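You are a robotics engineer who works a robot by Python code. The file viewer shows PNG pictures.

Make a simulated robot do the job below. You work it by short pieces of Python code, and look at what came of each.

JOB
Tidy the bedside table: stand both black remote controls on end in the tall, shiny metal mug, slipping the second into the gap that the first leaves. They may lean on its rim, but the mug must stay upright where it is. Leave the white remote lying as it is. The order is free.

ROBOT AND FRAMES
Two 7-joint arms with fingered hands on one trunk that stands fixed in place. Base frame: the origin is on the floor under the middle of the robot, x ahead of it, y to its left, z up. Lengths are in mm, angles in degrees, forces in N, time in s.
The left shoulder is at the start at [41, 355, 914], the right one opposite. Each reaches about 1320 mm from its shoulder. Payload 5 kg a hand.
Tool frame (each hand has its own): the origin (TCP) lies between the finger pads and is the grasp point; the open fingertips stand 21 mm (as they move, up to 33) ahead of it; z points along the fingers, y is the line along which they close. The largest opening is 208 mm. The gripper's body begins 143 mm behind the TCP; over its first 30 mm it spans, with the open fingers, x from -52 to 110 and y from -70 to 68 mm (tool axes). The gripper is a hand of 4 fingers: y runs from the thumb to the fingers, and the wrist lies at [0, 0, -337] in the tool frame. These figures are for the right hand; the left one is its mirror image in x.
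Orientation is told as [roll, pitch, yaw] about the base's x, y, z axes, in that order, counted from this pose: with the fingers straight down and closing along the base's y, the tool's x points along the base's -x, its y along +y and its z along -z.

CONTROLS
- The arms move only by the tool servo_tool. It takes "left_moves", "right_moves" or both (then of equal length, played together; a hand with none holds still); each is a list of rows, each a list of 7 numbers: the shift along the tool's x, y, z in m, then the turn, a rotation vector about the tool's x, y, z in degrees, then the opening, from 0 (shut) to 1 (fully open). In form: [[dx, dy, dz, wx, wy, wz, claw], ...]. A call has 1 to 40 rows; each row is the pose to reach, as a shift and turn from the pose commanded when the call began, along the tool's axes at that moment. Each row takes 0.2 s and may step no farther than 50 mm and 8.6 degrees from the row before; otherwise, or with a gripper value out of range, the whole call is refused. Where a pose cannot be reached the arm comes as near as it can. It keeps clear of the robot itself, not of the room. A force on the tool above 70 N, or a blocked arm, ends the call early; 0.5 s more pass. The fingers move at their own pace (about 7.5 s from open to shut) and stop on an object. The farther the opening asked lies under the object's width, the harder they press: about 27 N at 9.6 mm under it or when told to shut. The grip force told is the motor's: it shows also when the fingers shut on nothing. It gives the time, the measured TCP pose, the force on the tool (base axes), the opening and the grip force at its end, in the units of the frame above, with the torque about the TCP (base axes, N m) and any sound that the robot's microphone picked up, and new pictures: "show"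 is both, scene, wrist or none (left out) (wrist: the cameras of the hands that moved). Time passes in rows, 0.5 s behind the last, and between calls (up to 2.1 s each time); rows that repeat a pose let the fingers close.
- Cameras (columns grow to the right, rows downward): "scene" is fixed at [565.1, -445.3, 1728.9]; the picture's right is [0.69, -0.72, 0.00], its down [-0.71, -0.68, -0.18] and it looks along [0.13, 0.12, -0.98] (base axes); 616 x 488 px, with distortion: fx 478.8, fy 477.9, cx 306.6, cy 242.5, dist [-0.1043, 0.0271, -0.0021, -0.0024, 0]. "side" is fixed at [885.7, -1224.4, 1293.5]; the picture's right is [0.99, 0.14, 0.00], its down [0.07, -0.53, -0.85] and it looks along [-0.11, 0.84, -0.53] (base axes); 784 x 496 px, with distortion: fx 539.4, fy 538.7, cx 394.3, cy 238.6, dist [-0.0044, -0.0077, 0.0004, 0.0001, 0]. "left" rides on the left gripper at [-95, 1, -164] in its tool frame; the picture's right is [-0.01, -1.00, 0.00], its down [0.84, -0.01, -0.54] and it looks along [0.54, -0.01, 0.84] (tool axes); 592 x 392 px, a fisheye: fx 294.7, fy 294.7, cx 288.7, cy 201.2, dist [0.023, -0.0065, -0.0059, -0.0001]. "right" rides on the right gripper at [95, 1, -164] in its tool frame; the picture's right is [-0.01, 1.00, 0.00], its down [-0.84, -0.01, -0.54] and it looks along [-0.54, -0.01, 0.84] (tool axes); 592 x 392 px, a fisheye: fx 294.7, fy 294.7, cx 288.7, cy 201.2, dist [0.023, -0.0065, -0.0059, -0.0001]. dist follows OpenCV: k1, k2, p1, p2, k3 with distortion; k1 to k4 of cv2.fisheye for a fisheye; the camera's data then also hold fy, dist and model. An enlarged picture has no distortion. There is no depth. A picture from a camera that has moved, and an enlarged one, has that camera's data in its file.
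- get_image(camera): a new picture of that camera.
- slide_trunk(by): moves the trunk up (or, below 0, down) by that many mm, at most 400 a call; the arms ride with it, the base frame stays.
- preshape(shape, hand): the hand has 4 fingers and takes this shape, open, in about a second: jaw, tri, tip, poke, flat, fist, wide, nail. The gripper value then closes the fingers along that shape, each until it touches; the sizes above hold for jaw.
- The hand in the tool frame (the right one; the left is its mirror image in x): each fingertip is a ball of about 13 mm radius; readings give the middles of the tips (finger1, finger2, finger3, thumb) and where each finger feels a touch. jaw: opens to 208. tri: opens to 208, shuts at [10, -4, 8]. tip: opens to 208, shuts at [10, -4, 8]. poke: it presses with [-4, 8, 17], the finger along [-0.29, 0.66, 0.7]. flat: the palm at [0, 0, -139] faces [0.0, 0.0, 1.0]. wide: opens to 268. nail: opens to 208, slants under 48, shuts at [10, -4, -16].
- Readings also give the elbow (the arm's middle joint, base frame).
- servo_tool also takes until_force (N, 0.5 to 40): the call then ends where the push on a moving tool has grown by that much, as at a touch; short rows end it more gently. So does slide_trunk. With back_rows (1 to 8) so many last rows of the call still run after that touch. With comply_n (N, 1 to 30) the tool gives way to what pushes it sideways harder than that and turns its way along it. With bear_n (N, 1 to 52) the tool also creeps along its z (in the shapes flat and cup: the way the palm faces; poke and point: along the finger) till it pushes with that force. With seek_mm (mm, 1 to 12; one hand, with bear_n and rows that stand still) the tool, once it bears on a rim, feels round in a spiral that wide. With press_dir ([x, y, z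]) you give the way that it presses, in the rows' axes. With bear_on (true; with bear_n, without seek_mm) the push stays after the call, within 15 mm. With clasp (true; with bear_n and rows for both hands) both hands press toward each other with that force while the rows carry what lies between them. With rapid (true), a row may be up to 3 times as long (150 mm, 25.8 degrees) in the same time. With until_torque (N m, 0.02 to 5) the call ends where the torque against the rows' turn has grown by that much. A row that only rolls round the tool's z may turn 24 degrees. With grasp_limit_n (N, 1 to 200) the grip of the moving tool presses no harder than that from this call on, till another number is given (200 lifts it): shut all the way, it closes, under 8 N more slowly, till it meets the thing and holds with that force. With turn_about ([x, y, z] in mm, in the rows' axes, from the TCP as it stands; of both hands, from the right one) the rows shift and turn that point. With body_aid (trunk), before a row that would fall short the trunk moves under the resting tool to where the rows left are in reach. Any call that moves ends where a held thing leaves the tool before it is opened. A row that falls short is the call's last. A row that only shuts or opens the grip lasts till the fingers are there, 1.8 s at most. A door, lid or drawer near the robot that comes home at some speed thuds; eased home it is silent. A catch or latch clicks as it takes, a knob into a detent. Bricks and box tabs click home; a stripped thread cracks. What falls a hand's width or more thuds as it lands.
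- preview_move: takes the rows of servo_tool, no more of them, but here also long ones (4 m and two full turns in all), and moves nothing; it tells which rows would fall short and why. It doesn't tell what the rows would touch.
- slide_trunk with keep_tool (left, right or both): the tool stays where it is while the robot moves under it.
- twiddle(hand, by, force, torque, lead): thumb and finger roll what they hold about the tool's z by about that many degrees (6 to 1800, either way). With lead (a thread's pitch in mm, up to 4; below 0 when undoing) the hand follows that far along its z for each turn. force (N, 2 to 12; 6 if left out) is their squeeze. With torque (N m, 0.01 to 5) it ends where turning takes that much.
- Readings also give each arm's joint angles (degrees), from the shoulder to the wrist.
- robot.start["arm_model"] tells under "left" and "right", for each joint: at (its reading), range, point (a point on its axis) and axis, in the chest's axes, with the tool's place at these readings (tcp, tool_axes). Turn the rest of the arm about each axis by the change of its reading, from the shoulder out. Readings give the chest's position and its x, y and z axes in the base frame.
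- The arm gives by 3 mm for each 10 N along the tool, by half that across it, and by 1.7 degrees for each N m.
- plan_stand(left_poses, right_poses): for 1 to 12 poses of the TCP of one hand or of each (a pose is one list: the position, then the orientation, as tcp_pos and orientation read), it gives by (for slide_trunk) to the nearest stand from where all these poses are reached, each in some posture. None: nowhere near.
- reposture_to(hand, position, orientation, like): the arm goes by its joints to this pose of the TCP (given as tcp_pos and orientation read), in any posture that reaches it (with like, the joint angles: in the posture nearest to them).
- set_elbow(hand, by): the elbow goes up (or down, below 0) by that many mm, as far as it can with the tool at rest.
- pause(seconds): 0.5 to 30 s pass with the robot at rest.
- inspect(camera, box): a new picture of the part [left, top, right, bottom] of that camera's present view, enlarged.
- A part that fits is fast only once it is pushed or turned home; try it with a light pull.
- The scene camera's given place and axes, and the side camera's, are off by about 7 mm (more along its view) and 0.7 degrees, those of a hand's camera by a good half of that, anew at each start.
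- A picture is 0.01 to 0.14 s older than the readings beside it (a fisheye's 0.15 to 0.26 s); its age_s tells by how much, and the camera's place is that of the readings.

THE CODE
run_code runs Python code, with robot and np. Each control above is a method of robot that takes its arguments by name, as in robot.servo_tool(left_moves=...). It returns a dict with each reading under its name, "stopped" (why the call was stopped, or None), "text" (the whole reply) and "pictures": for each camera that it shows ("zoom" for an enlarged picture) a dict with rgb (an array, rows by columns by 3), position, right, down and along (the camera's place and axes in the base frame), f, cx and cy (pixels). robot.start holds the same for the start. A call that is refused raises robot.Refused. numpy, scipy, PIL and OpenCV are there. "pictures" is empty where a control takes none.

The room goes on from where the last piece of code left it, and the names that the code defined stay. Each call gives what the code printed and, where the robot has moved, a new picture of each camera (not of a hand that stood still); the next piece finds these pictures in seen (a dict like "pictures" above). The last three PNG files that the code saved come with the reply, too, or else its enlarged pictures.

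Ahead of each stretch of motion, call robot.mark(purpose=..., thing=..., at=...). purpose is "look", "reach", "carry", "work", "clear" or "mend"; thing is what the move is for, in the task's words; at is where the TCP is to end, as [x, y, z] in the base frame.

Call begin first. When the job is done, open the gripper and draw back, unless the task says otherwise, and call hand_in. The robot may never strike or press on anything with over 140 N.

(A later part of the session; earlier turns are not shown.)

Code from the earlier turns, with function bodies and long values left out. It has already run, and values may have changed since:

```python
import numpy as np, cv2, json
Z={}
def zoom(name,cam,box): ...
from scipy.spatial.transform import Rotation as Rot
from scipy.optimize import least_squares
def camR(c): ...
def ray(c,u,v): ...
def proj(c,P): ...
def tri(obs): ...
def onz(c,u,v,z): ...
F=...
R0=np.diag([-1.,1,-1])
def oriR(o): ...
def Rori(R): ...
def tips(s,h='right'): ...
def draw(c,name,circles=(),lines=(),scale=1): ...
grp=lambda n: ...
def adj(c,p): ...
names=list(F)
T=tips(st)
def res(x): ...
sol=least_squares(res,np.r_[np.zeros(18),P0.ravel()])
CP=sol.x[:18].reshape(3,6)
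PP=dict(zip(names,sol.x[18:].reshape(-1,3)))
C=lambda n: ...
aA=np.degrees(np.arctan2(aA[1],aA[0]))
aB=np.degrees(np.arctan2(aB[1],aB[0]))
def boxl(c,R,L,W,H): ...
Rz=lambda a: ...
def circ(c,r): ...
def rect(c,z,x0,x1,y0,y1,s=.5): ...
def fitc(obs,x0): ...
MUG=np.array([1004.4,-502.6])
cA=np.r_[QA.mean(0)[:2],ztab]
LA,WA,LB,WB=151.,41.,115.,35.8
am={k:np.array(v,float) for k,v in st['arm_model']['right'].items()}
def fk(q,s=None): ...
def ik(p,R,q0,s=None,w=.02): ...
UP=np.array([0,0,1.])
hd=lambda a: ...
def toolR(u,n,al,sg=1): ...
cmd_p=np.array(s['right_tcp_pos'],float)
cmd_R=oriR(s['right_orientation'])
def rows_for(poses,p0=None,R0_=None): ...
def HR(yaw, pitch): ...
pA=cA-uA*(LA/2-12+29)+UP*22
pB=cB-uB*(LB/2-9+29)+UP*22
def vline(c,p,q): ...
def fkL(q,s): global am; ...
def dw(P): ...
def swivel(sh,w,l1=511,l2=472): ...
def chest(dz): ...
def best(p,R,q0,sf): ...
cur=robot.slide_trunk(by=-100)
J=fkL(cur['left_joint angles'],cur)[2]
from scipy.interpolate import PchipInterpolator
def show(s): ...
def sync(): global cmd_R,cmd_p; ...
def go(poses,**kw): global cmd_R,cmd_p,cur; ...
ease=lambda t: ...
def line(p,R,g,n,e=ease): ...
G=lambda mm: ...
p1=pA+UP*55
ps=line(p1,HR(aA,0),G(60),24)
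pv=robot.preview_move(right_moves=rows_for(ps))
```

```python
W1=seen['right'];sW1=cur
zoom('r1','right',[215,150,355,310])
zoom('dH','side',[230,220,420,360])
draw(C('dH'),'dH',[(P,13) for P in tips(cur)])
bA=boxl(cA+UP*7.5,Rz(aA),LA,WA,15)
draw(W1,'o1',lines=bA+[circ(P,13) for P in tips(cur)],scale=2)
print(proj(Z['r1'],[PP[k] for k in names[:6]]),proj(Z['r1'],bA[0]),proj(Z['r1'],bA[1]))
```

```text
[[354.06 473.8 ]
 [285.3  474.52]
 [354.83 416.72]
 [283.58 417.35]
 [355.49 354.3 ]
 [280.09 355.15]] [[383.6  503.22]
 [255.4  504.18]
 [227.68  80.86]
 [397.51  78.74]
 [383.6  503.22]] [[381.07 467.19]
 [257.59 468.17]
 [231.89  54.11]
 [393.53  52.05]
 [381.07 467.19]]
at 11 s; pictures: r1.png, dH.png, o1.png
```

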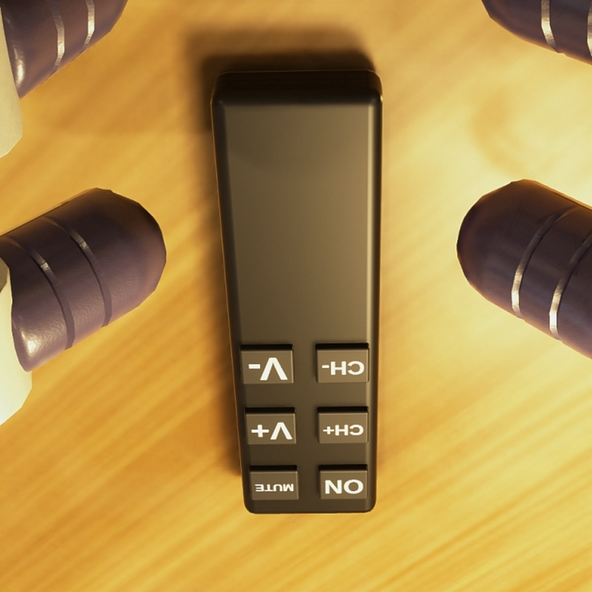

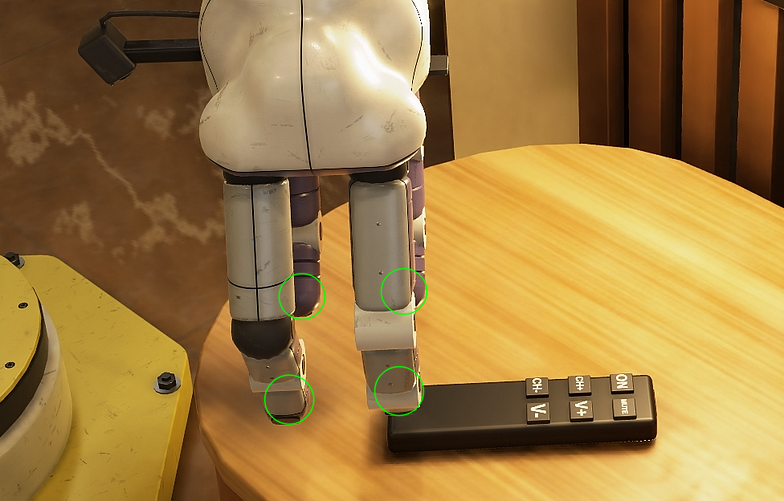

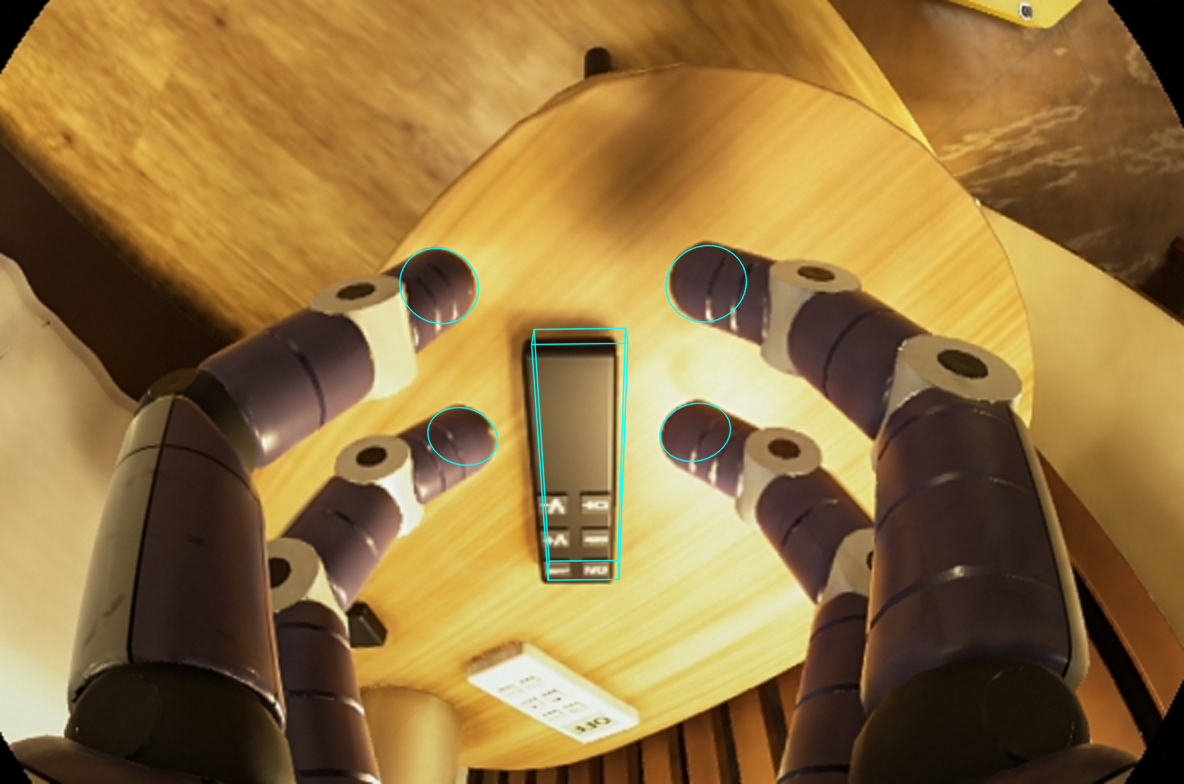

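```python
for k,p in zip(names[:6],[(343,487),(274,487),(343,429),(271,429),(343,366),(267,366)]):F[k]['r1']=p
def adjn(c,p,hand):
    if hand: Rc=camR(c);p=np.r_[Rc@p[:3],Rc@p[3:]]
    return adj(c,p)
Z['rW1']=W1;Z['dH0']=dict(Z['dH']);
T1=tips(sW1);pr=proj(W1,T1)
known2=[('rW1',T1[i],pr[i]+[-.2,-.3],1.2) for i in range(4)]+[('sH',T[0],(135,153),6),('sH',T[1],(293,106),6),('dH0',T1[0],(299,295),4),('dH0',T1[1],(403,290),4)]
def res(x):
    cp=x[:18].reshape(3,6);P=x[18:].reshape(-1,3);r=[]
    for i,k in enumerate(names):
        for n,p in F[k].items(): r+=list((proj(adjn(Z[n],cp[grp(n)],n[0]=='r'),P[i])[0]-p)/(2 if k!='rim' else 5))
    for n,Pk,p,sg in known2: r+=list((proj(adjn(Z[n],cp[grp(n)],n[0]=='r'),Pk)[0]-p)/sg)
    for g_,(a,b) in enumerate([(5,.45),(5,.45),(2.5,.25)]): r+=list(cp[g_,:3]/a)+list(cp[g_,3:]/b)
    for idx in (range(6),range(6,9),range(9,13)): r+=list((P[list(idx),2]-P[list(idx),2].mean())/.2)
    return np.array(r)
PP0=dict(PP);CP0=CP.copy()
sol=least_squares(res,sol.x);CP=sol.x[:18].reshape(3,6);PP=dict(zip(names,sol.x[18:].reshape(-1,3)))
print(CP,sol.cost);print({k:(PP[k]-PP0[k]) for k in ('ON','V-','STOP','rim')})
cov=np.linalg.inv(sol.jac.T@sol.jac);print(np.sqrt(np.diag(cov))[18:].reshape(-1,3)[[0,7,13]])
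C=lambda n:adjn(Z[n],CP[grp(n)],n[0]=='r')
for a,b,reg in (('sA','dA',(720,790,-510,-465)),('sB','dB',(940,985,-610,-570))):
    zs=np.arange(526,548,.25);cc=[np.corrcoef(rect(C(a),z,*reg).ravel(),rect(C(b),z,*reg).ravel())[0,1] for z in zs];print(a,b,zs[np.argmax(cc)],max(cc))
zz=PP['ON'][2]-5.4
QA=np.array([onz(C('sA'),*p,zz) for p in [(346,62),(432,113),(240,427),(153,375)]]);print(QA.mean(0),[np.linalg.norm(QA[i]-QA[i-1]) for i in range(4)])
print(fitc([(C('sM'),p) for p in [(207,238),(445,238),(318,123),(333,354)]]+[(C('dM'),p) for p in [(218,122),(506,160),(335,44),(385,238)]],[1005,-503,648,46]))
# finger joints in the tool frame (plane x=+42 for the near fingers)
Rt=oriR(sW1['right_orientation']);pt=np.array(sW1['right_tcp_pos'])
for p,x in (((356,291),42),((814,274),42),((961,364),43),((371,456),-16),((783,449),-16),((277,570),-15)):
    o,d=ray(W1,p[0]/2-.25,p[1]/2-.25);o=Rt.T@(o-pt);d=Rt.T@d;print(o+d*(x-o[0])/d[0])
```

```text
[[-0.39  0.62 -6.83 -0.28 -0.17  0.25]
 [-0.09  3.92 -0.72  0.05 -0.37  0.14]
 [ 1.2  -0.42  1.38 -0.18 -0.3   0.16]] 7.76700057194744
{'ON': array([ 0.45, -4.08,  5.38]), 'V-': array([ 0.58, -3.77,  5.34]), 'STOP': array([-0.69, -1.85,  4.88]), 'rim': array([-1.78, -2.43,  4.18])}
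[[1.27 0.79 1.28]
 [1.5  1.06 1.79]
 [2.2  2.22 3.1 ]]
sA dA 542.25 0.9245553658701959
sB dB 543.0 0.9514933842055638
[ 711.34 -418.23  555.39] [np.float64(150.18874157984644), np.float64(40.68510678854897), np.float64(149.88578571093308), np.float64(40.44904384861488)]
(array([1002.57, -505.01,  653.72,   46.05]), array([ 0.16,  0.14, -0.01,  0.03,  0.1 ,  0.14, -0.27, -0.3 ]))
[ 42.   -57.15 -25.08]
[ 42.    66.99 -15.71]
[ 43.    82.69 -68.73]
[-16.   -66.02 -20.63]
[-16.    66.33 -19.2 ]
[-15.   -78.64 -71.7 ]
at 11 s; pictures: none, as the robot has not moved
```

```python
ztab=542.4;cA=np.array([711.3,-418.2,ztab]);LA,WA=150.,40.5
aA=PP['ON']+PP['MUTE']-PP['CH-']-PP['V-'];aA=np.degrees(np.arctan2(aA[1],aA[0]));uA=hd(aA);print(aA)
MUG=np.array([1002.6,-505.]);ZRIM=653.7;ZFL=547.
PIN=np.array([-29.,0,8.2])
RA=HR(aA,2);pinA=cA-uA*(LA/2-17)+UP*13;pA=pinA-RA@PIN;print(pA)
robot.mark(purpose='reach',thing='long black remote control',at=pA.tolist())
ps=line(pA+UP*22,RA,G(60),3,lambda t:t)+[(pA+UP*h,RA,G(60)) for h in (17,12,8,5,3,1.5,0,-1.5,-3,-4.5)]
go(ps,until_force=3);
```

```text
11.805278230136718
[ 626.44 -435.94  564.61]
clock: 14.6
right_tcp_pos: [625.4, -435.1, 564.8]
right_orientation: [-0.2, 2.0, 11.8]
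right_ft_force: [-0.8, 0.8, -0.7]
right_ft_torque: [0.0, -0.04, 0.01]
right_finger_gap: 60.0
right_gripper_force: 0.0
right_shape: tip
right_fingertips: [[28.8, 41.5, 8.2], [-29.3, 42.8, 8.3], [-29.0, -43.0, 7.8], [28.7, -43.6, 9.8]]
right_touch: [-, [-37.3, 41.3, 22.7], -, -]
right_joint angles: [-22.6, 133.3, 30.6, 116.3, -60.7, 67.7, 122.0]
right_elbow: [298.2, -711.7, 1077.3]
right joints allow a turn about the tool's z of: [60.0, -300.0]
chest position: [50.7, 0.5, 798.6]
stops so far: 1
stopped in row 10 (right hand): the force on the tool changed by as much as was asked; the commanded pose now lies on the row's line, as far along as the tool got
left clearance 159
at 15 s; pictures: scene, right, side
```

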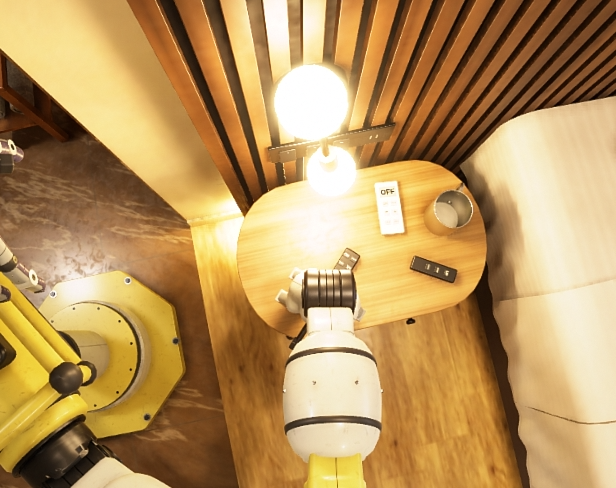

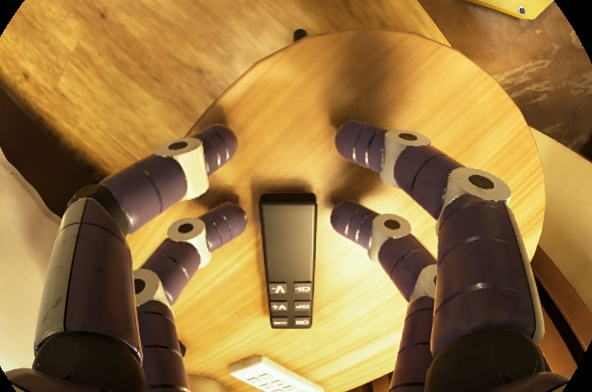

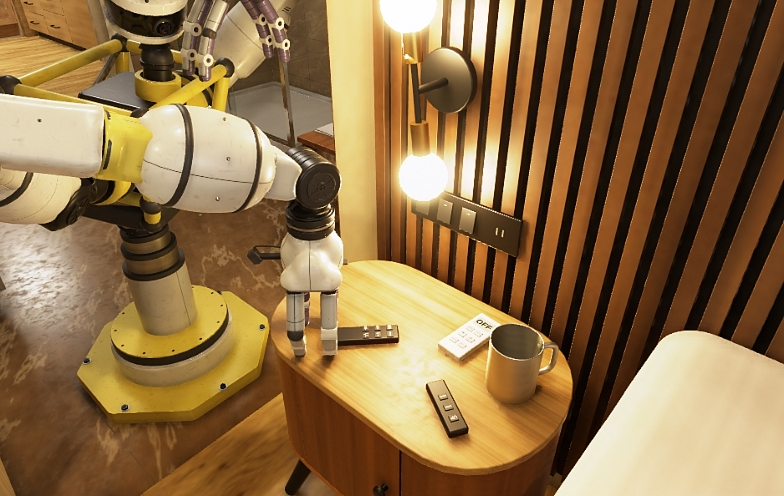

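```python
zoom('r2','right',[215,170,365,340]);sPre=cur
go([(cmd_p,cmd_R,G(30))]*3);
zoom('r3','right',[215,170,365,340]);sGrip=cur
```

```text
clock: 16.2
right_tcp_pos: [625.0, -435.2, 566.4]
right_orientation: [-0.1, 2.1, 11.8]
right_ft_force: [-0.5, -0.4, 4.4]
right_mean force: [-0.09, -0.05, 1.63]
right_ft_torque: [0.06, -0.13, -0.02]
right_finger_gap: 29.0
right_gripper_force: 0.1
right_shape: tip
right_fingertips: [[29.0, 26.8, 7.7], [-28.8, 30.8, 9.5], [-29.2, -32.2, 10.5], [29.2, -27.9, 9.7]]
right_touch: [-, [-30.7, 22.6, 13.5], [-30.9, -20.7, 10.9], -]
right_joint angles: [-22.4, 133.3, 30.7, 116.3, -60.7, 67.7, 122.0]
right_elbow: [300.3, -711.9, 1080.9]
right joints allow a turn about the tool's z of: [60.0, -300.0]
chest position: [50.6, 0.6, 798.7]
stops so far: 1
left clearance 159
at 16 s; pictures: scene, right, side, r2.png, r3.png
```

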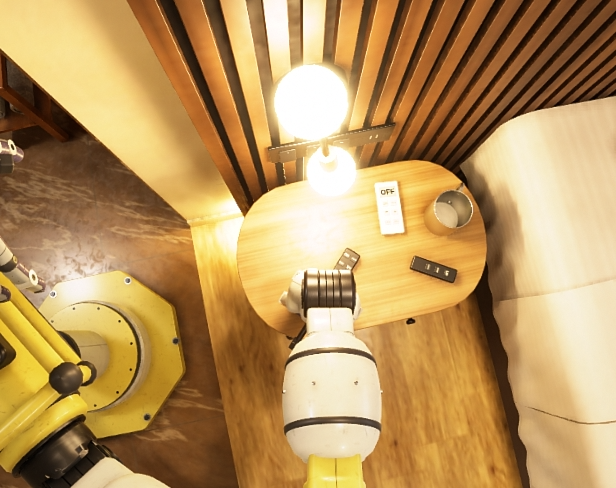

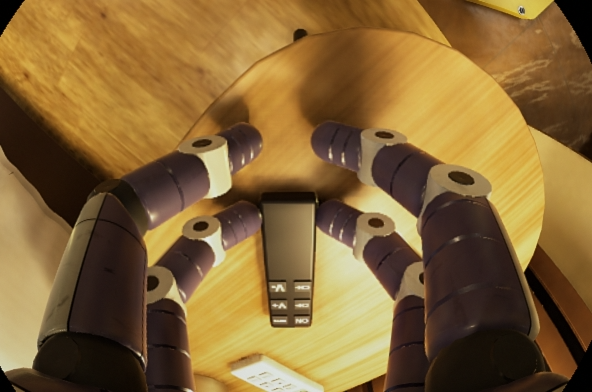

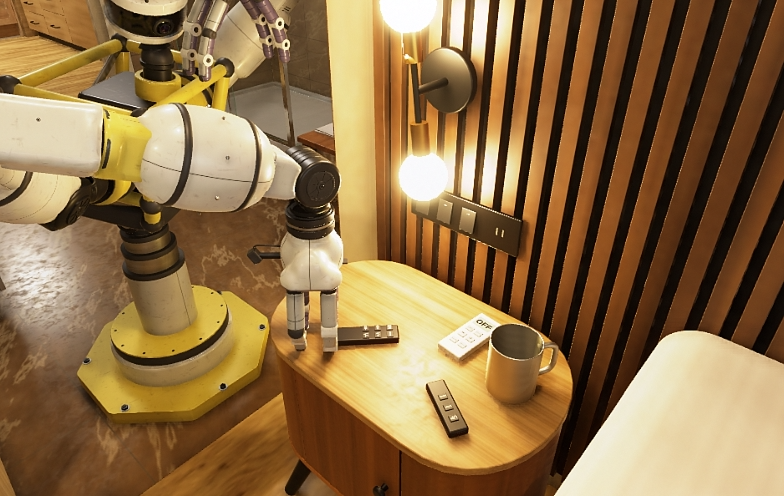

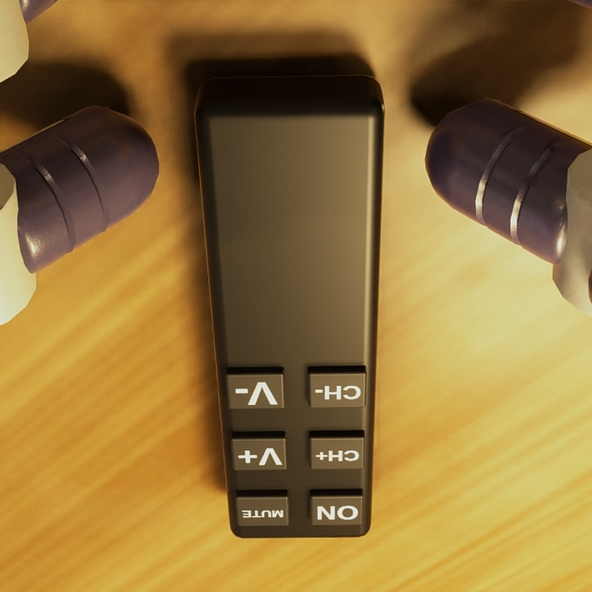

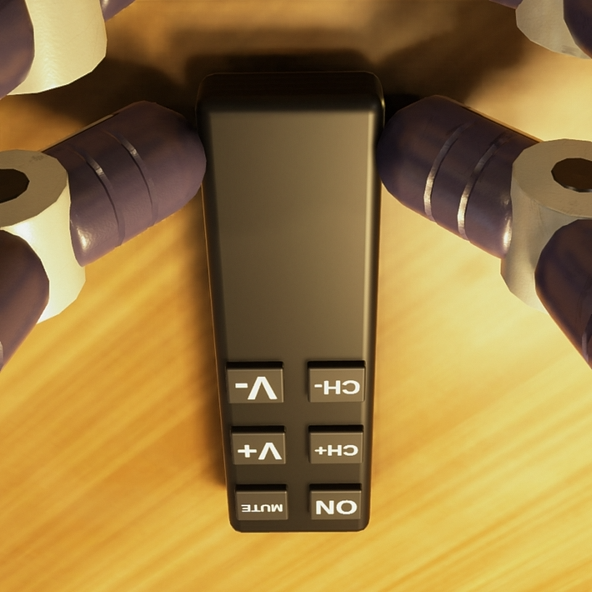

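```python
robot.mark(purpose='carry',thing='long black remote control',at=[1015,-498,710])
go([(cmd_p,cmd_R,G(22))]*2+[(cmd_p+UP*h,cmd_R,G(22)) for h in (3,9,17,26,35)]);
zoom('r4','right',[215,170,365,340]);zoom('dH','side',[270,270,420,365]);
```

```text
clock: 18.6
right_tcp_pos: [625.8, -436.3, 600.4]
right_orientation: [-0.2, 2.2, 11.8]
right_ft_force: [-0.7, 0.2, -2.1]
right_ft_torque: [0.02, 0.11, 0.02]
right_finger_gap: 26.2
right_gripper_force: 11.1
right_shape: tip
right_fingertips: [[29.4, 13.6, 3.4], [-29.5, 30.8, 9.0], [-29.3, -31.8, 9.4], [28.6, -17.2, 4.1]]
right_touch: [-, [-29.0, 21.2, 8.7], [-29.5, -20.3, 8.9], -]
right_joint angles: [-20.0, 133.7, 31.4, 115.0, -58.0, 70.8, 120.5]
right_elbow: [291.0, -710.9, 1088.7]
right joints allow a turn about the tool's z of: [60.0, -300.0]
chest position: [50.8, 0.4, 798.6]
stops so far: 1
left clearance 159
at 19 s; pictures: scene, right, side, r4.png, dH.png
```

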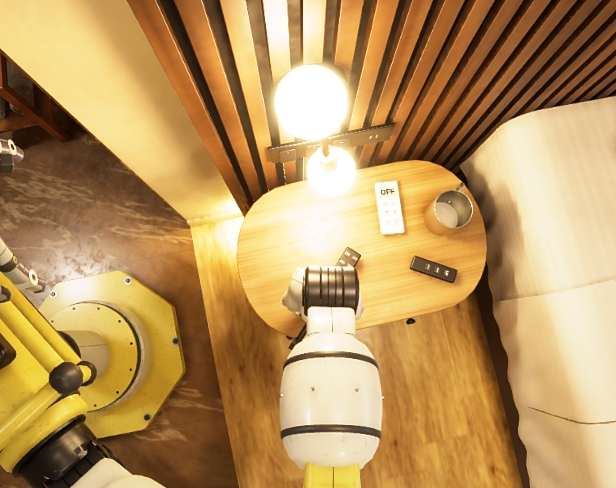

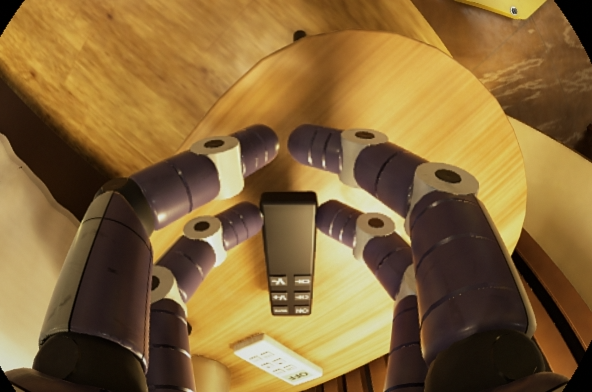

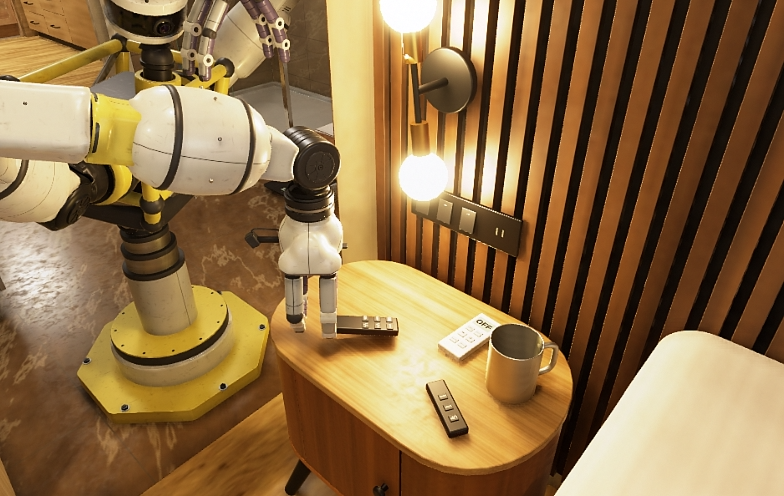

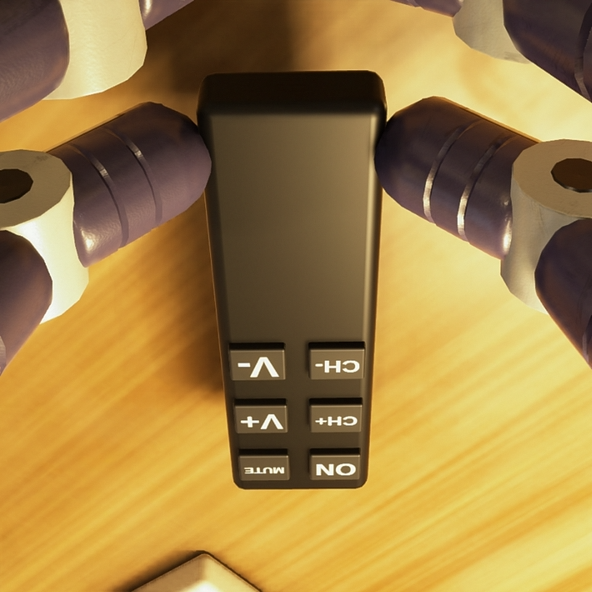

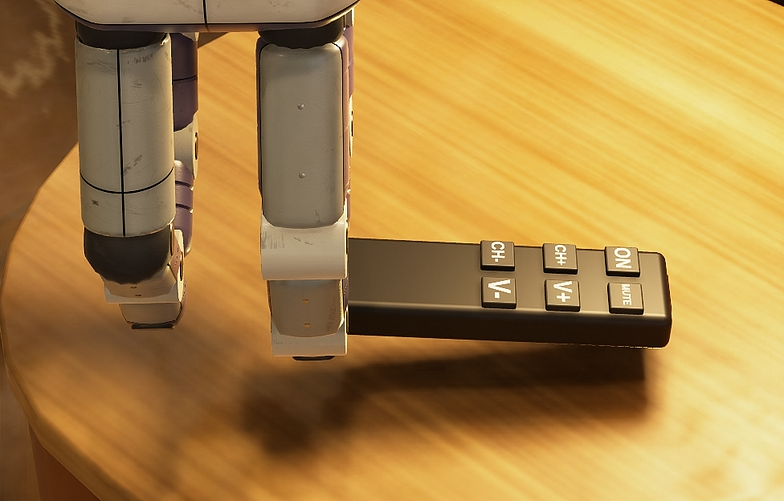

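```python
MA={k:Rz(aA).T@(PP[k]-cA) for k in names[:6]};print(MA)
def fitpose(Mod,obs,p0,Rinit,s,pin=None):
    Rt=oriR(s['right_orientation']);pt=np.array(s['right_tcp_pos']);ft=np.array(s['right_fingertips']);pw=pt+Rt@(ft[1]+ft[2])/2
    def f(x):
        R=Rot.from_rotvec(x[3:]).as_matrix()@Rinit
        r=np.concatenate([proj(C(n),x[:3]+R@Mod[k])[0]-p for n,o in obs.items() for k,p in o.items()])
        if pin is not None: r=np.r_[r,2*(R.T@(pw-x[:3])-pin)]
        return r
    r=least_squares(f,np.r_[p0,0,0,0],x_scale=[1,1,1,.01,.01,.01]);R=Rot.from_rotvec(r.x[3:]).as_matrix()@Rinit;p=r.x[:3]
    print('rms',np.sqrt((r.fun**2).mean()).round(2),'p',p,'u',R[:,0],'pinch in remote',R.T@(pw-p),'rel',Rot.from_matrix(R0.T@Rt.T@R).as_euler('xyz',degrees=True))
    return p,R
o4=dict(zip(names[:6],[(336,470),(265,468),(337,419),(261,419),(338,365),(258,364)]))
od=dict(zip(names[:6],[(622,259),(626,296),(560,256),(562,293),(497,253),(498,290)]))
o3=dict(zip(names[:6],[(336,507),(263,506),(336,449),(259,448),(337,385),(255,385)]))
fitpose(MA,{'r3':o3},cA,Rz(aA),sGrip)
fitpose(MA,{'r4':o4},cA,Rz(aA),cur);fitpose(MA,{'dH':od},cA,Rz(aA),cur)
p,R=fitpose(MA,{'r4':o4,'dH':od},cA,Rz(aA),cur);print(p+R@[75,0,0])
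```

```text
{'ON': array([57.61, 10.52, 18.39]), 'MUTE': array([ 57.65, -10.4 ,  18.36]), 'CH+': array([33.43, 10.57, 18.37]), 'V+': array([ 33.41, -10.27,  18.34]), 'CH-': array([ 9.2 , 10.6 , 18.36]), 'V-': array([  9.17, -10.48,  18.33])}
rms 0.3 p [ 712.92 -417.93  542.15] u [0.98 0.21 0.01] pinch in remote [-60.86   0.87  13.72] rel [ 1.25 -2.6   0.22]
rms 0.48 p [ 708.26 -418.12  571.05] u [ 0.97  0.2  -0.12] pinch in remote [-57.26  -1.09  12.47] rel [1.49 4.5  0.11]
rms 0.16 p [ 708.92 -417.7   568.82] u [ 0.97  0.21 -0.12] pinch in remote [-58.24  -1.34  14.59] rel [1.05 4.5  0.2 ]
rms 0.9 p [ 709.3  -418.08  569.81] u [ 0.97  0.2  -0.11] pinch in remote [-58.37  -0.95  13.73] rel [1.36 4.34 0.08]
[ 782.22 -402.76  561.27]
at 19 s; pictures: none, as the robot has not moved
```

```python
z=zoom('r5','right',[215,170,365,340])
def shift(a,b,box):
    x0,y0,x1,y1=box;r=cv2.matchTemplate(Z[b]['rgb'],Z[a]['rgb'][y0:y1,x0:x1],cv2.TM_CCOEFF_NORMED);_,m,_,l=cv2.minMaxLoc(r);return l[0]-x0,l[1]-y0,m
print(shift('r4','r5',(235,340,370,485)))
def pinpath(keys,n,g,e=ease):
    k=np.array(keys,float);f=PchipInterpolator(k[:,0],k[:,1:]);out=[]
    for t in np.arange(1,n+1)/n:
        v=f(e(t));R=HR(v[3],v[4]);out.append((v[:3]-R@PIN,R,g(t) if callable(g) else g))
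    return out
def rows_for(poses,p0=None,R0_=None):
    p0=cmd_p if p0 is None else p0;Rb=cmd_R if R0_ is None else R0_;out=[];prev=np.zeros(3)
    for p,R,g in poses:
        v=Rot.from_matrix(Rb.T@R).as_rotvec(degrees=True);a=np.linalg.norm(v)
        if a>1e-6:
            v2=v*(a-360)/a
            if np.linalg.norm(v2-prev)<np.linalg.norm(v-prev):v=v2
        prev=v;out.append([*map(float,Rb.T@(p-p0)/1000),*map(float,v),float(g)])
    return out
def steps(ps):
    P=[(cmd_p,cmd_R,0)]+ps
    return max(np.linalg.norm(a[0]-b[0]) for a,b in zip(P,P[1:])),max(np.degrees(Rot.from_matrix(a[1].T@b[1]).magnitude()) for a,b in zip(P,P[1:]))
def trap(t,a=.15):
    v=1/(1-a)
    return v*t*t/2/a if t<a else (1-v*(1-t)**2/2/a if t>1-a else v*(t-a/2))
PIN=np.array([-29.3,-.5,9.2])
pin0=cmd_p+cmd_R@PIN;print(pin0)
for YW in (190,205,215):
    nn=hd(YW);pe=np.r_[MUG,0]-nn*20+UP*815
    keys=[(0,*pin0,11.8,2.2),(.25,690,-480,690,62,5),(.5,770,-540,770,115,18),(.75,890,-540,815,YW-40,45),(1,*pe,YW,78)]
    ps=pinpath(keys,36,G(22),trap);print(YW,steps(ps),robot.preview_move(right_moves=rows_for(ps))['text'])
    q=np.array(cur['right_joint angles'])
    for i,(p,R,_) in enumerate(ps):
        q,e=ik(p,R,q,cur,w=.1)
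        if i%5==0: J=fk(q,cur)[2];print(i,q.round(),round(e),J[3].round(),J[5].round(),'free end',(p+R@[-163,0,30]).round())
```

```text
(0, 0, 0.99969083070755)
[ 653.86 -429.7   589.58]
190 (np.float64(21.09983329489608), np.float64(7.577678541605379)) every row is in reach
right fingertips at the last pose, as now bent (base frame): [[1033.0, -516.0, 871.0], [1028.0, -534.0, 813.0], [1018.0, -473.0, 813.0], [1028.0, -485.0, 871.0]]
0 [-20. 133.  32. 115. -58.  71. 120.] 0 [ 288. -712. 1089.] [ 638. -433.  938.] free end [ 784. -401.  565.]
5 [-20. 131.  35. 110. -58.  79.  96.] 0 [ 278. -725. 1079.] [ 654. -456.  983.] free end [ 776. -377.  608.]
10 [-22. 131.  41. 100. -60.  88.  58.] 0 [ 290. -721. 1076.] [ 696. -481. 1045.] free end [ 746. -365.  664.]
15 [-24. 135.  45.  91. -68.  93.  18.] 0 [ 314. -697. 1085.] [ 733. -481. 1096.] free end [ 717. -411.  701.]
20 [-24. 138.  47.  91. -80.  87.  -5.] 0 [ 322. -678. 1100.] [ 729. -439. 1116.] free end [ 743. -456.  715.]
25 [ -23.  134.   46.  100. -100.   71.  -13.] 0 [ 306. -701. 1088.] [ 693. -431. 1075.] free end [ 828. -504.  704.]
30 [ -28.  123.   46.  107. -129.   43.  -17.] 0 [ 283. -768. 1008.] [ 673. -505.  976.] free end [ 949. -517.  684.]
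35 [ -38.  118.   51.  103. -146.   25.  -14.] 0 [ 285. -792.  949.] [ 695. -560.  916.] free end [1015. -503.  680.]
205 (np.float64(20.998369796150126), np.float64(7.643413367833388)) every row is in reach
right fingertips at the last pose, as now bent (base frame): [[1034.0, -508.0, 871.0], [1035.0, -526.0, 813.0], [1008.0, -470.0, 813.0], [1022.0, -479.0, 871.0]]
0 [-20. 133.  32. 115. -58.  71. 120.] 0 [ 288. -712. 1089.] [ 638. -433.  938.] free end [ 784. -401.  565.]
5 [-20. 131.  35. 110. -58.  79.  96.] 0 [ 278. -725. 1079.] [ 654. -456.  983.] free end [ 776. -377.  608.]
10 [-22. 131.  41. 100. -60.  88.  58.] 0 [ 290. -721. 1076.] [ 696. -481. 1045.] free end [ 747. -365.  664.]
15 [-24. 135.  45.  91. -68.  93.  19.] 0 [ 314. -696. 1086.] [ 735. -481. 1096.] free end [ 720. -410.  701.]
20 [-24. 136.  48.  93. -81.  85. -10.] 0 [ 315. -689. 1094.] [ 720. -448. 1116.] free end [ 735. -463.  715.]
25 [-23. 127.  49. 102. -98.  63. -31.] 0 [ 277. -748. 1048.] [ 671. -489. 1075.] free end [ 820. -523.  704.]
30 [ -32.  116.   50.  101. -105.   28.  -52.] 0 [ 258. -800.  961.] [ 681. -590.  975.] free end [ 949. -524.  684.]
35 [-45. 114.  59.  95. -79.  12. -88.] 0 [ 279. -807.  911.] [ 719. -638.  916.] free end [1014. -500.  680.]
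215 (np.float64(20.944950579863878), np.float64(9.15130271491944)) every row is in reach
right fingertips at the last pose, as now bent (base frame): [[1034.0, -502.0, 871.0], [1038.0, -520.0, 813.0], [1002.0, -470.0, 814.0], [1017.0, -476.0, 871.0]]
0 [-20. 133.  32. 115. -58.  71. 120.] 0 [ 288. -712. 1089.] [ 638. -433.  938.] free end [ 784. -401.  565.]
5 [-20. 131.  35. 110. -58.  79.  96.] 0 [ 278. -725. 1079.] [ 654. -456.  983.] free end [ 776. -377.  608.]
10 [-22. 131.  41. 100. -60.  88.  58.] 0 [ 290. -721. 1076.] [ 696. -481. 1045.] free end [ 747. -365.  664.]
15 [-24. 135.  45.  91. -68.  93.  20.] 0 [ 315. -696. 1087.] [ 735. -481. 1096.] free end [ 722. -410.  701.]
20 [-24. 135.  48.  94. -81.  84. -13.] 0 [ 310. -697. 1089.] [ 714. -455. 1116.] free end [ 730. -469.  715.]
25 [-25. 122.  52. 101. -94.  59. -45.] 0 [ 264. -771. 1020.] [ 666. -529. 1075.] free end [ 819. -537.  704.]
30 [-40. 113.  61.  95. -76.  28. -89.] 0 [ 261. -811.  923.] [ 699. -644.  976.] free end [ 950. -528.  684.]
35 [ -62.  113.   82.   87.  -46.   24. -129.] 0 [ 296. -810.  854.] [ 747. -685.  916.] free end [1013. -498.  680.]
at 19 s; pictures: scene, side, r5.png
```

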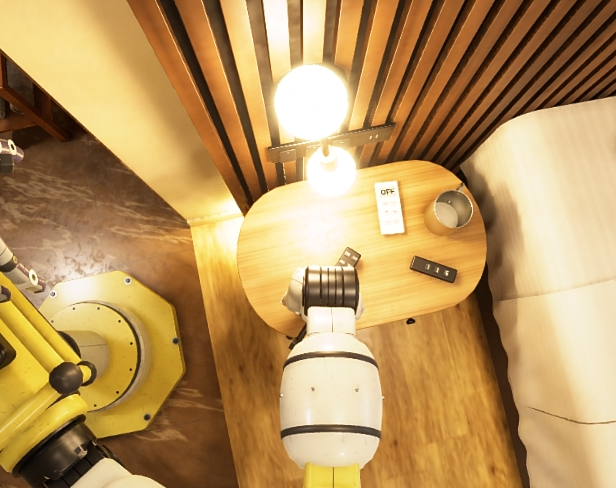

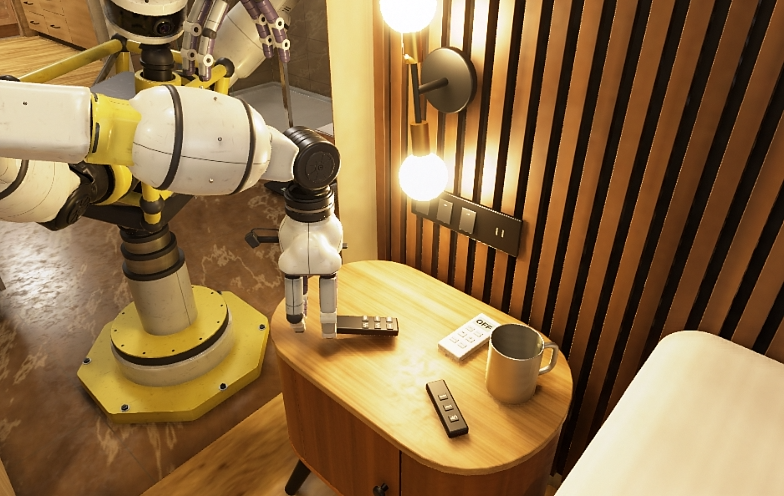

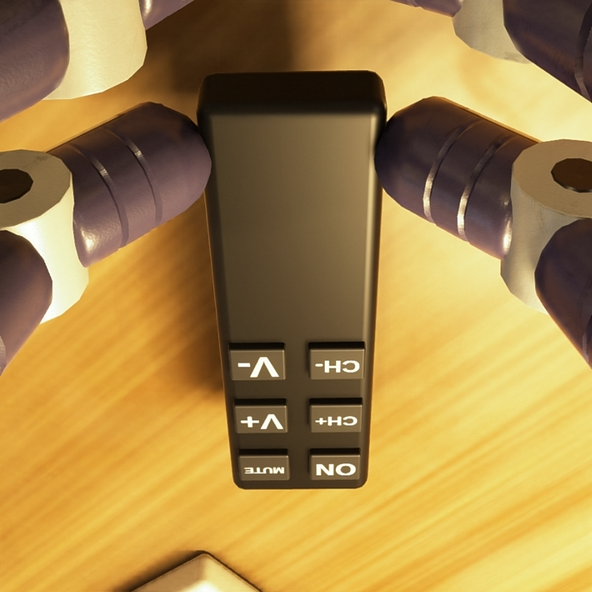

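```python
YW=205;nn=hd(YW);pe=np.r_[MUG,0]-nn*18+UP*815
keys=[(0,*pin0,11.8,2.2),(.25,690,-495,685,62,7),(.5,775,-570,765,115,20),(.75,895,-565,818,YW-40,46),(1,*pe,YW,78)]
ps=pinpath(keys,38,G(22),trap);print(steps(ps));pv=robot.preview_move(right_moves=rows_for(ps));print(pv['text'])
if 'every row is in reach' in pv['text']:
    robot.mark(purpose='carry',thing='long black remote control',at=ps[-1][0].tolist())
    go(ps)
    zoom('r6','right',[215,170,365,340]);zoom('d6','side',[420,190,620,410]);zoom('s6','scene',[390,150,530,270])
```

```text
(np.float64(21.462214223382762), np.float64(7.17080148252438))
every row is in reach
right fingertips at the last pose, as now bent (base frame): [[1032.0, -509.0, 871.0], [1033.0, -527.0, 813.0], [1007.0, -471.0, 813.0], [1020.0, -480.0, 871.0]]
clock: 26.6
right_tcp_pos: [1016.0, -500.5, 841.2]
right_orientation: [-0.8, 77.6, -155.9]
right_ft_force: [-0.5, -1.1, -1.8]
right_ft_torque: [0.05, -0.02, 0.02]
right_finger_gap: 25.6
right_gripper_force: 11.2
right_shape: tip
right_fingertips: [[28.8, 13.1, 3.9], [-29.5, 30.8, 9.0], [-29.3, -31.8, 9.4], [28.6, -17.2, 4.1]]
right_touch: [-, [-28.5, 20.7, 8.9], [-30.1, -20.2, 9.3], -]
right_joint angles: [-43.4, 114.4, 57.4, 94.9, -76.9, 11.0, -89.3]
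right_elbow: [278.1, -806.1, 916.8]
right joints allow a turn about the tool's z of: [360.0, -90.0]
chest position: [50.7, 0.5, 799.0]
stops so far: 1
left clearance 159
at 27 s; pictures: scene, right, side, r6.png, d6.png, s6.png
```

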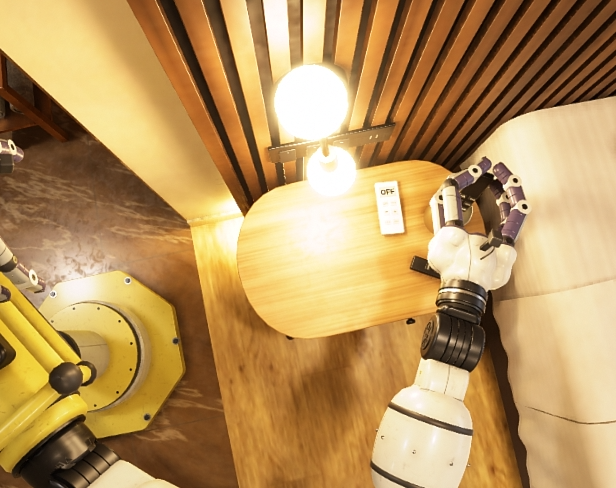

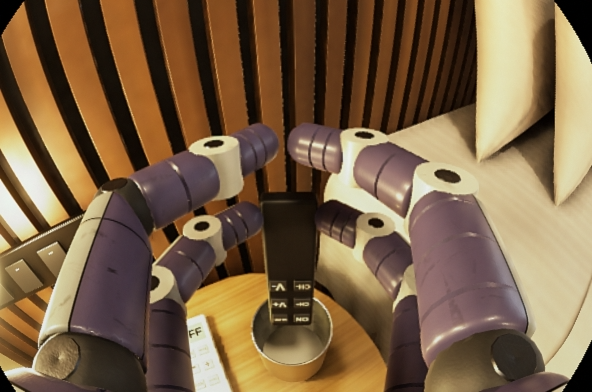

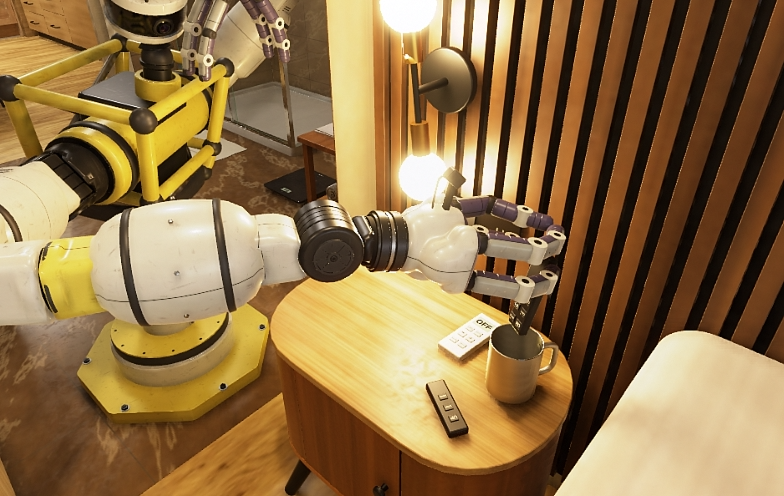

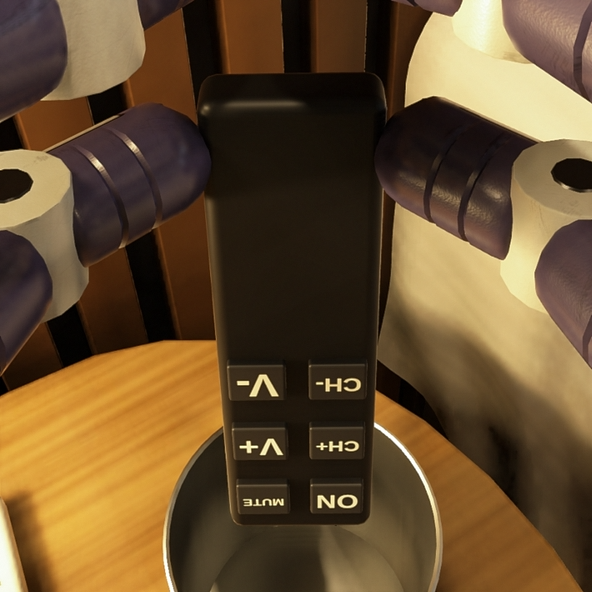

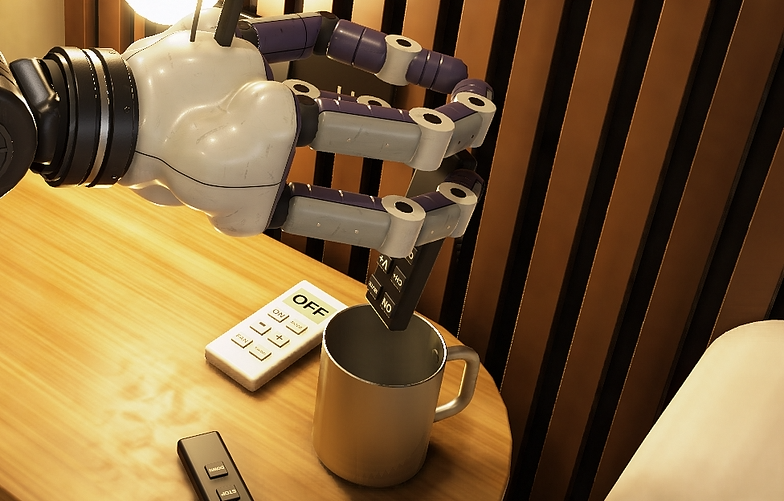

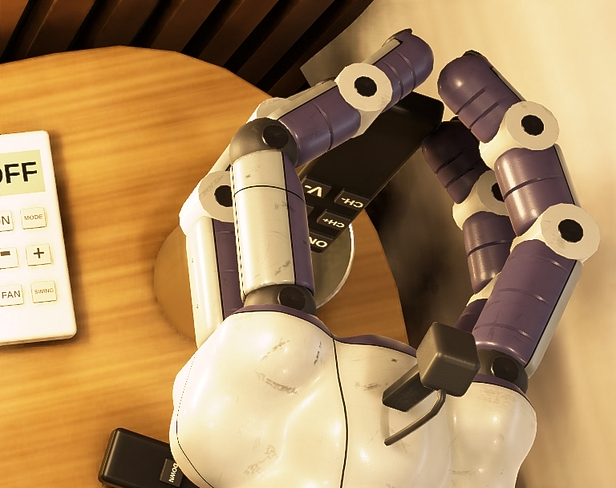

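```python
o6=dict(zip(names[:6],[(337,501),(264,500),(337,445),(259,444),(338,383),(256,383)]))
od={'ON':(387,304),'MUTE':(373,290),'CH+':(397,278),'V+':(383,263)};os_={'CH-':(352,200),'CH+':(333,224)}
Ri=cmd_R@R0;pi=pe+Ri@[58,0,-14]
fitpose(MA,{'r6':o6},pi,Ri,cur)
pRem,RRem=fitpose(MA,{'r6':o6,'d6':od,'s6':os_},pi,Ri,cur)
tt=hd(YW+90)
def mugc(P): P=np.atleast_2d(P)-np.r_[MUG,0];return np.c_[P@nn,P@tt,P[:,2]]
print(mugc([pRem+RRem@[x,y,z] for x in (75,-75) for y in (20.25,-20.25) for z in (0,15.3)]))
zoom('r7','right',[235,285,350,390]);s7=cur
draw(C('r7'),'o1',lines=[circ(np.r_[MUG,ZRIM],46.05),circ(np.r_[MUG,ZFL],43)],scale=1.5)
```

```text
rms 0.48 p [1019.8  -499.67  753.09] u [-0.2  -0.1  -0.98] pinch in remote [-55.75  -1.    13.85] rel [ 1.33 -0.42  0.29]
rms 2.55 p [1019.2  -499.12  754.63] u [-0.2  -0.1  -0.97] pinch in remote [-54.3   -0.41  13.25] rel [-0.11 -0.49  0.5 ]
[[ -0.84  22.34 681.62]
 [ 14.08  22.35 685.03]
 [ -0.77 -18.15 681.41]
 [ 14.15 -18.15 684.83]
 [-34.29  21.53 827.84]
 [-19.38  21.54 831.25]
 [-34.22 -18.97 827.63]
 [-19.31 -18.96 831.04]]
at 27 s; pictures: r7.png, o1.png
```

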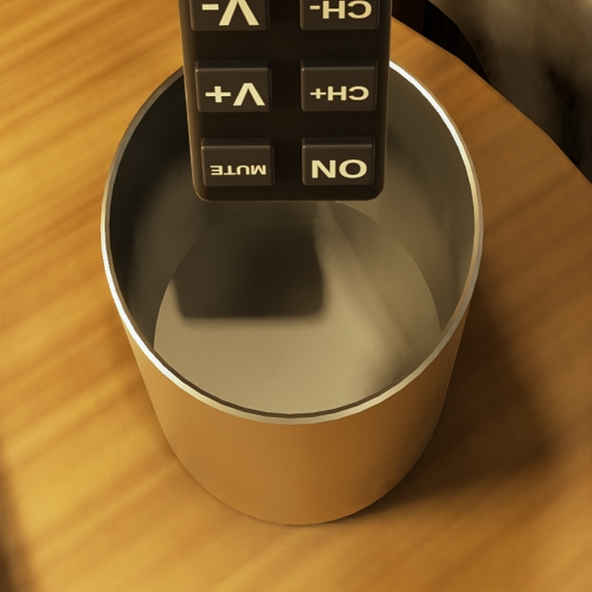

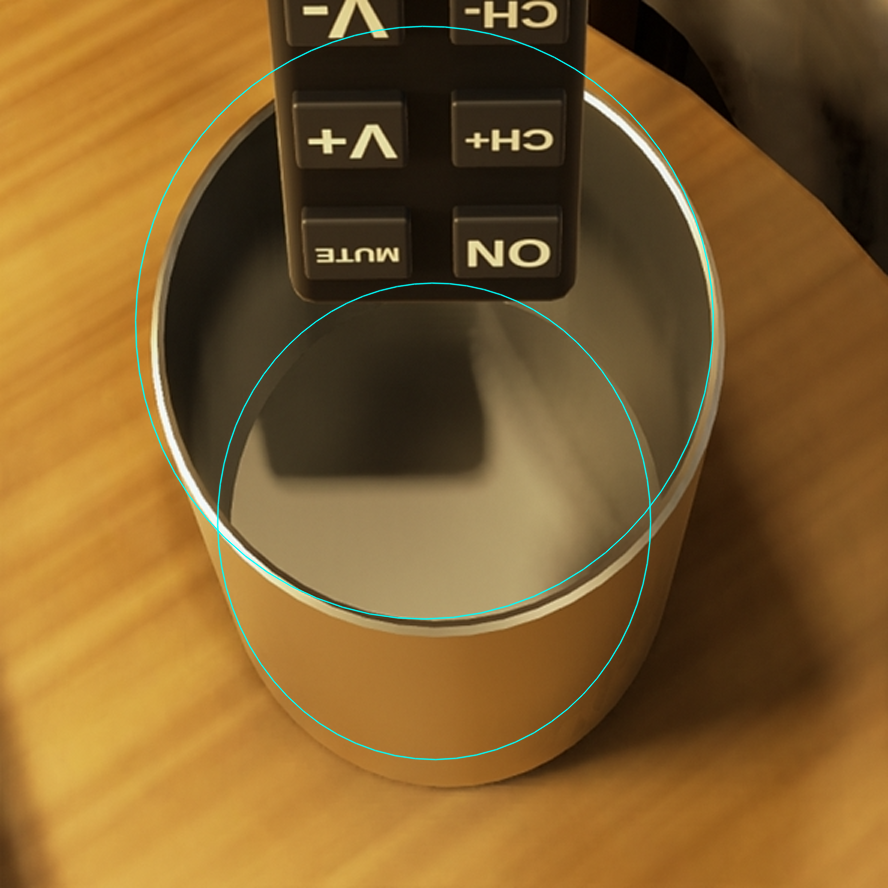

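```python
rimp=[(101,228),(110,160),(140,101),(183,66),(392,61),(440,102),(472,163),(484,228),(465,315),(400,394),(292,424),(180,392),(120,312)]
flp=[(154,345),(172,275),(215,222),(355,207),(410,258),(440,325)]
def fit2(c,pts,z):
    Q=np.array([onz(c,*p,z)[:2] for p in pts]);r=least_squares(lambda x:np.linalg.norm(Q-x[:2],axis=1)-x[2],[*MUG,45]);return r.x,r.fun.std().round(2)
for z in (649,651,653.7): print(z,fit2(C('r7'),rimp,z))
for z in (542,546,550): print(z,fit2(C('r7'),flp,z))
print(fitc([(C('sM'),p) for p in [(207,238),(445,238),(318,123),(333,354)]]+[(C('dM'),p) for p in [(218,122),(506,160),(335,44),(385,238)]]+[(C('r7'),p) for p in rimp],[1005,-503,648,46]))
```

```text
649 (array([1002.2 , -507.44,   46.24]), np.float64(0.4))
651 (array([1001.52, -507.78,   45.95]), np.float64(0.4))
653.7 (array([1000.61, -508.23,   45.56]), np.float64(0.4))
542 (array([1003.49, -507.31,   43.21]), np.float64(0.3))
546 (array([1002.46, -507.81,   42.8 ]), np.float64(0.29))
550 (array([1001.44, -508.32,   42.4 ]), np.float64(0.29))
(array([1001.15, -507.4 ,  654.95,   45.66]), array([ 1.66, -0.6 ,  2.73, -2.  , -0.78,  1.55,  0.89, -0.87, -1.04, -0.86, -0.62, -1.98, -1.41, -0.45, -0.2 ,  0.55,  1.05,  1.47,  0.56,  0.92, -0.56]))
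at 27 s; pictures: none, as the robot has not moved
```

```python
MUG=np.array([1001.8,-507.5]);ZRIM=651.;ZFL=545.5
pRem,RRem=fitpose(MA,{'r6':o6},pi,Ri,cur)
Rt=oriR(cur['right_orientation']);pt=np.array(cur['right_tcp_pos'])
relR=Rt.T@RRem;relp=Rt.T@(pRem-pt)
print('tracking',pt-cmd_p,Rot.from_matrix(Rt@cmd_R.T).as_rotvec(degrees=True))
Rg=HR(YW,81.2)
foot_t=relp+relR@[75,0,0]
pg=np.r_[MUG,ZFL]+nn*(-18)-Rg@foot_t
print(pg,mugc([pg+Rg@(relp+relR@[x,y,z]) for x in (75,-32) for y in (20.25,-20.25) for z in (0,15.3)]),mugc(pg+Rg@PIN))
ps=line(pg+UP*12,Rg,G(22),11);pv=robot.preview_move(right_moves=rows_for(ps+[(pg-UP*5,Rg,G(22))]));print(pv['text'])
if 'every row is in reach' in pv['text']:
    robot.mark(purpose='carry',thing='long black remote control',at=pg.tolist())
    go(ps)
    if not cur['stopped'] and np.linalg.norm(cur['right_ft_force'])<4:
        go([(pg+UP*h,Rg,G(22)) for h in (9,6,4,2.5,1,-.5,-2,-3.5,-5)],until_force=2)
    zoom('r8','right',[190,170,390,385]);zoom('d8','side',[430,270,610,410])
```

```text
rms 0.48 p [1019.8  -499.67  753.09] u [-0.2  -0.1  -0.98] pinch in remote [-55.75  -1.    13.85] rel [ 1.33 -0.42  0.29]
tracking [-0.49 -1.43 -4.37] [-0.01  0.43 -0.12]
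[1019.93 -497.4   707.23] [[-17.55  20.24 545.68]
 [ -2.45  19.89 548.13]
 [-18.45 -20.24 545.32]
 [ -3.35 -20.6  547.77]
 [-34.69  19.7  651.3 ]
 [-19.59  19.34 653.74]
 [-35.58 -20.79 650.94]
 [-20.48 -21.15 653.39]] [[-25.3   -1.99 676.87]]
every row is in reach
right fingertips at the last pose, as now bent (base frame): [[1033.0, -507.0, 728.0], [1037.0, -525.0, 670.0], [1011.0, -469.0, 670.0], [1021.0, -479.0, 728.0]]
clock: 29.5
right_tcp_pos: [1020.7, -498.6, 718.3]
right_orientation: [-0.4, 80.8, -155.4]
right_ft_force: [0.7, -0.2, -1.8]
right_ft_torque: [-0.02, 0.01, 0.01]
right_finger_gap: 25.7
right_gripper_force: 10.3
right_shape: tip
right_fingertips: [[29.0, 13.3, 3.7], [-29.5, 30.8, 9.0], [-29.3, -31.8, 9.4], [28.6, -17.2, 4.1]]
right_touch: [-, [-27.9, 21.8, 9.5], [-30.1, -21.2, 9.7], -]
right_joint angles: [-40.4, 119.7, 34.8, 96.7, -76.3, -12.9, -87.3]
right_elbow: [300.2, -788.2, 941.3]
right joints allow a turn about the tool's z of: [360.0, -100.0]
chest position: [50.3, -0.3, 798.5]
stops so far: 1
left clearance 160
clock: 31.0
right_tcp_pos: [1020.2, -497.6, 712.2]
right_orientation: [0.0, 80.8, -155.0]
right_ft_force: [0.2, 0.3, 0.2]
right_ft_torque: [-0.03, 0.02, -0.02]
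right_finger_gap: 25.7
right_gripper_force: 10.6
right_shape: tip
right_fingertips: [[28.9, 13.3, 3.7], [-29.5, 30.8, 9.0], [-29.3, -31.8, 9.4], [28.6, -17.2, 4.1]]
right_touch: [-, [-29.8, 21.3, 8.6], [-29.0, -21.0, 9.0], -]
right_joint angles: [-40.8, 119.9, 34.6, 96.6, -76.3, -13.4, -87.5]
right_elbow: [304.3, -788.0, 936.2]
right joints allow a turn about the tool's z of: [360.0, -100.0]
chest position: [50.2, -0.3, 798.5]
stops so far: 1
stopped in row 5 (right hand): the force on the tool changed by as much as was asked; the commanded pose now lies on the row's line, as far along as the tool got
left clearance 160
at 31 s; pictures: scene, right, side, r8.png, d8.png
```

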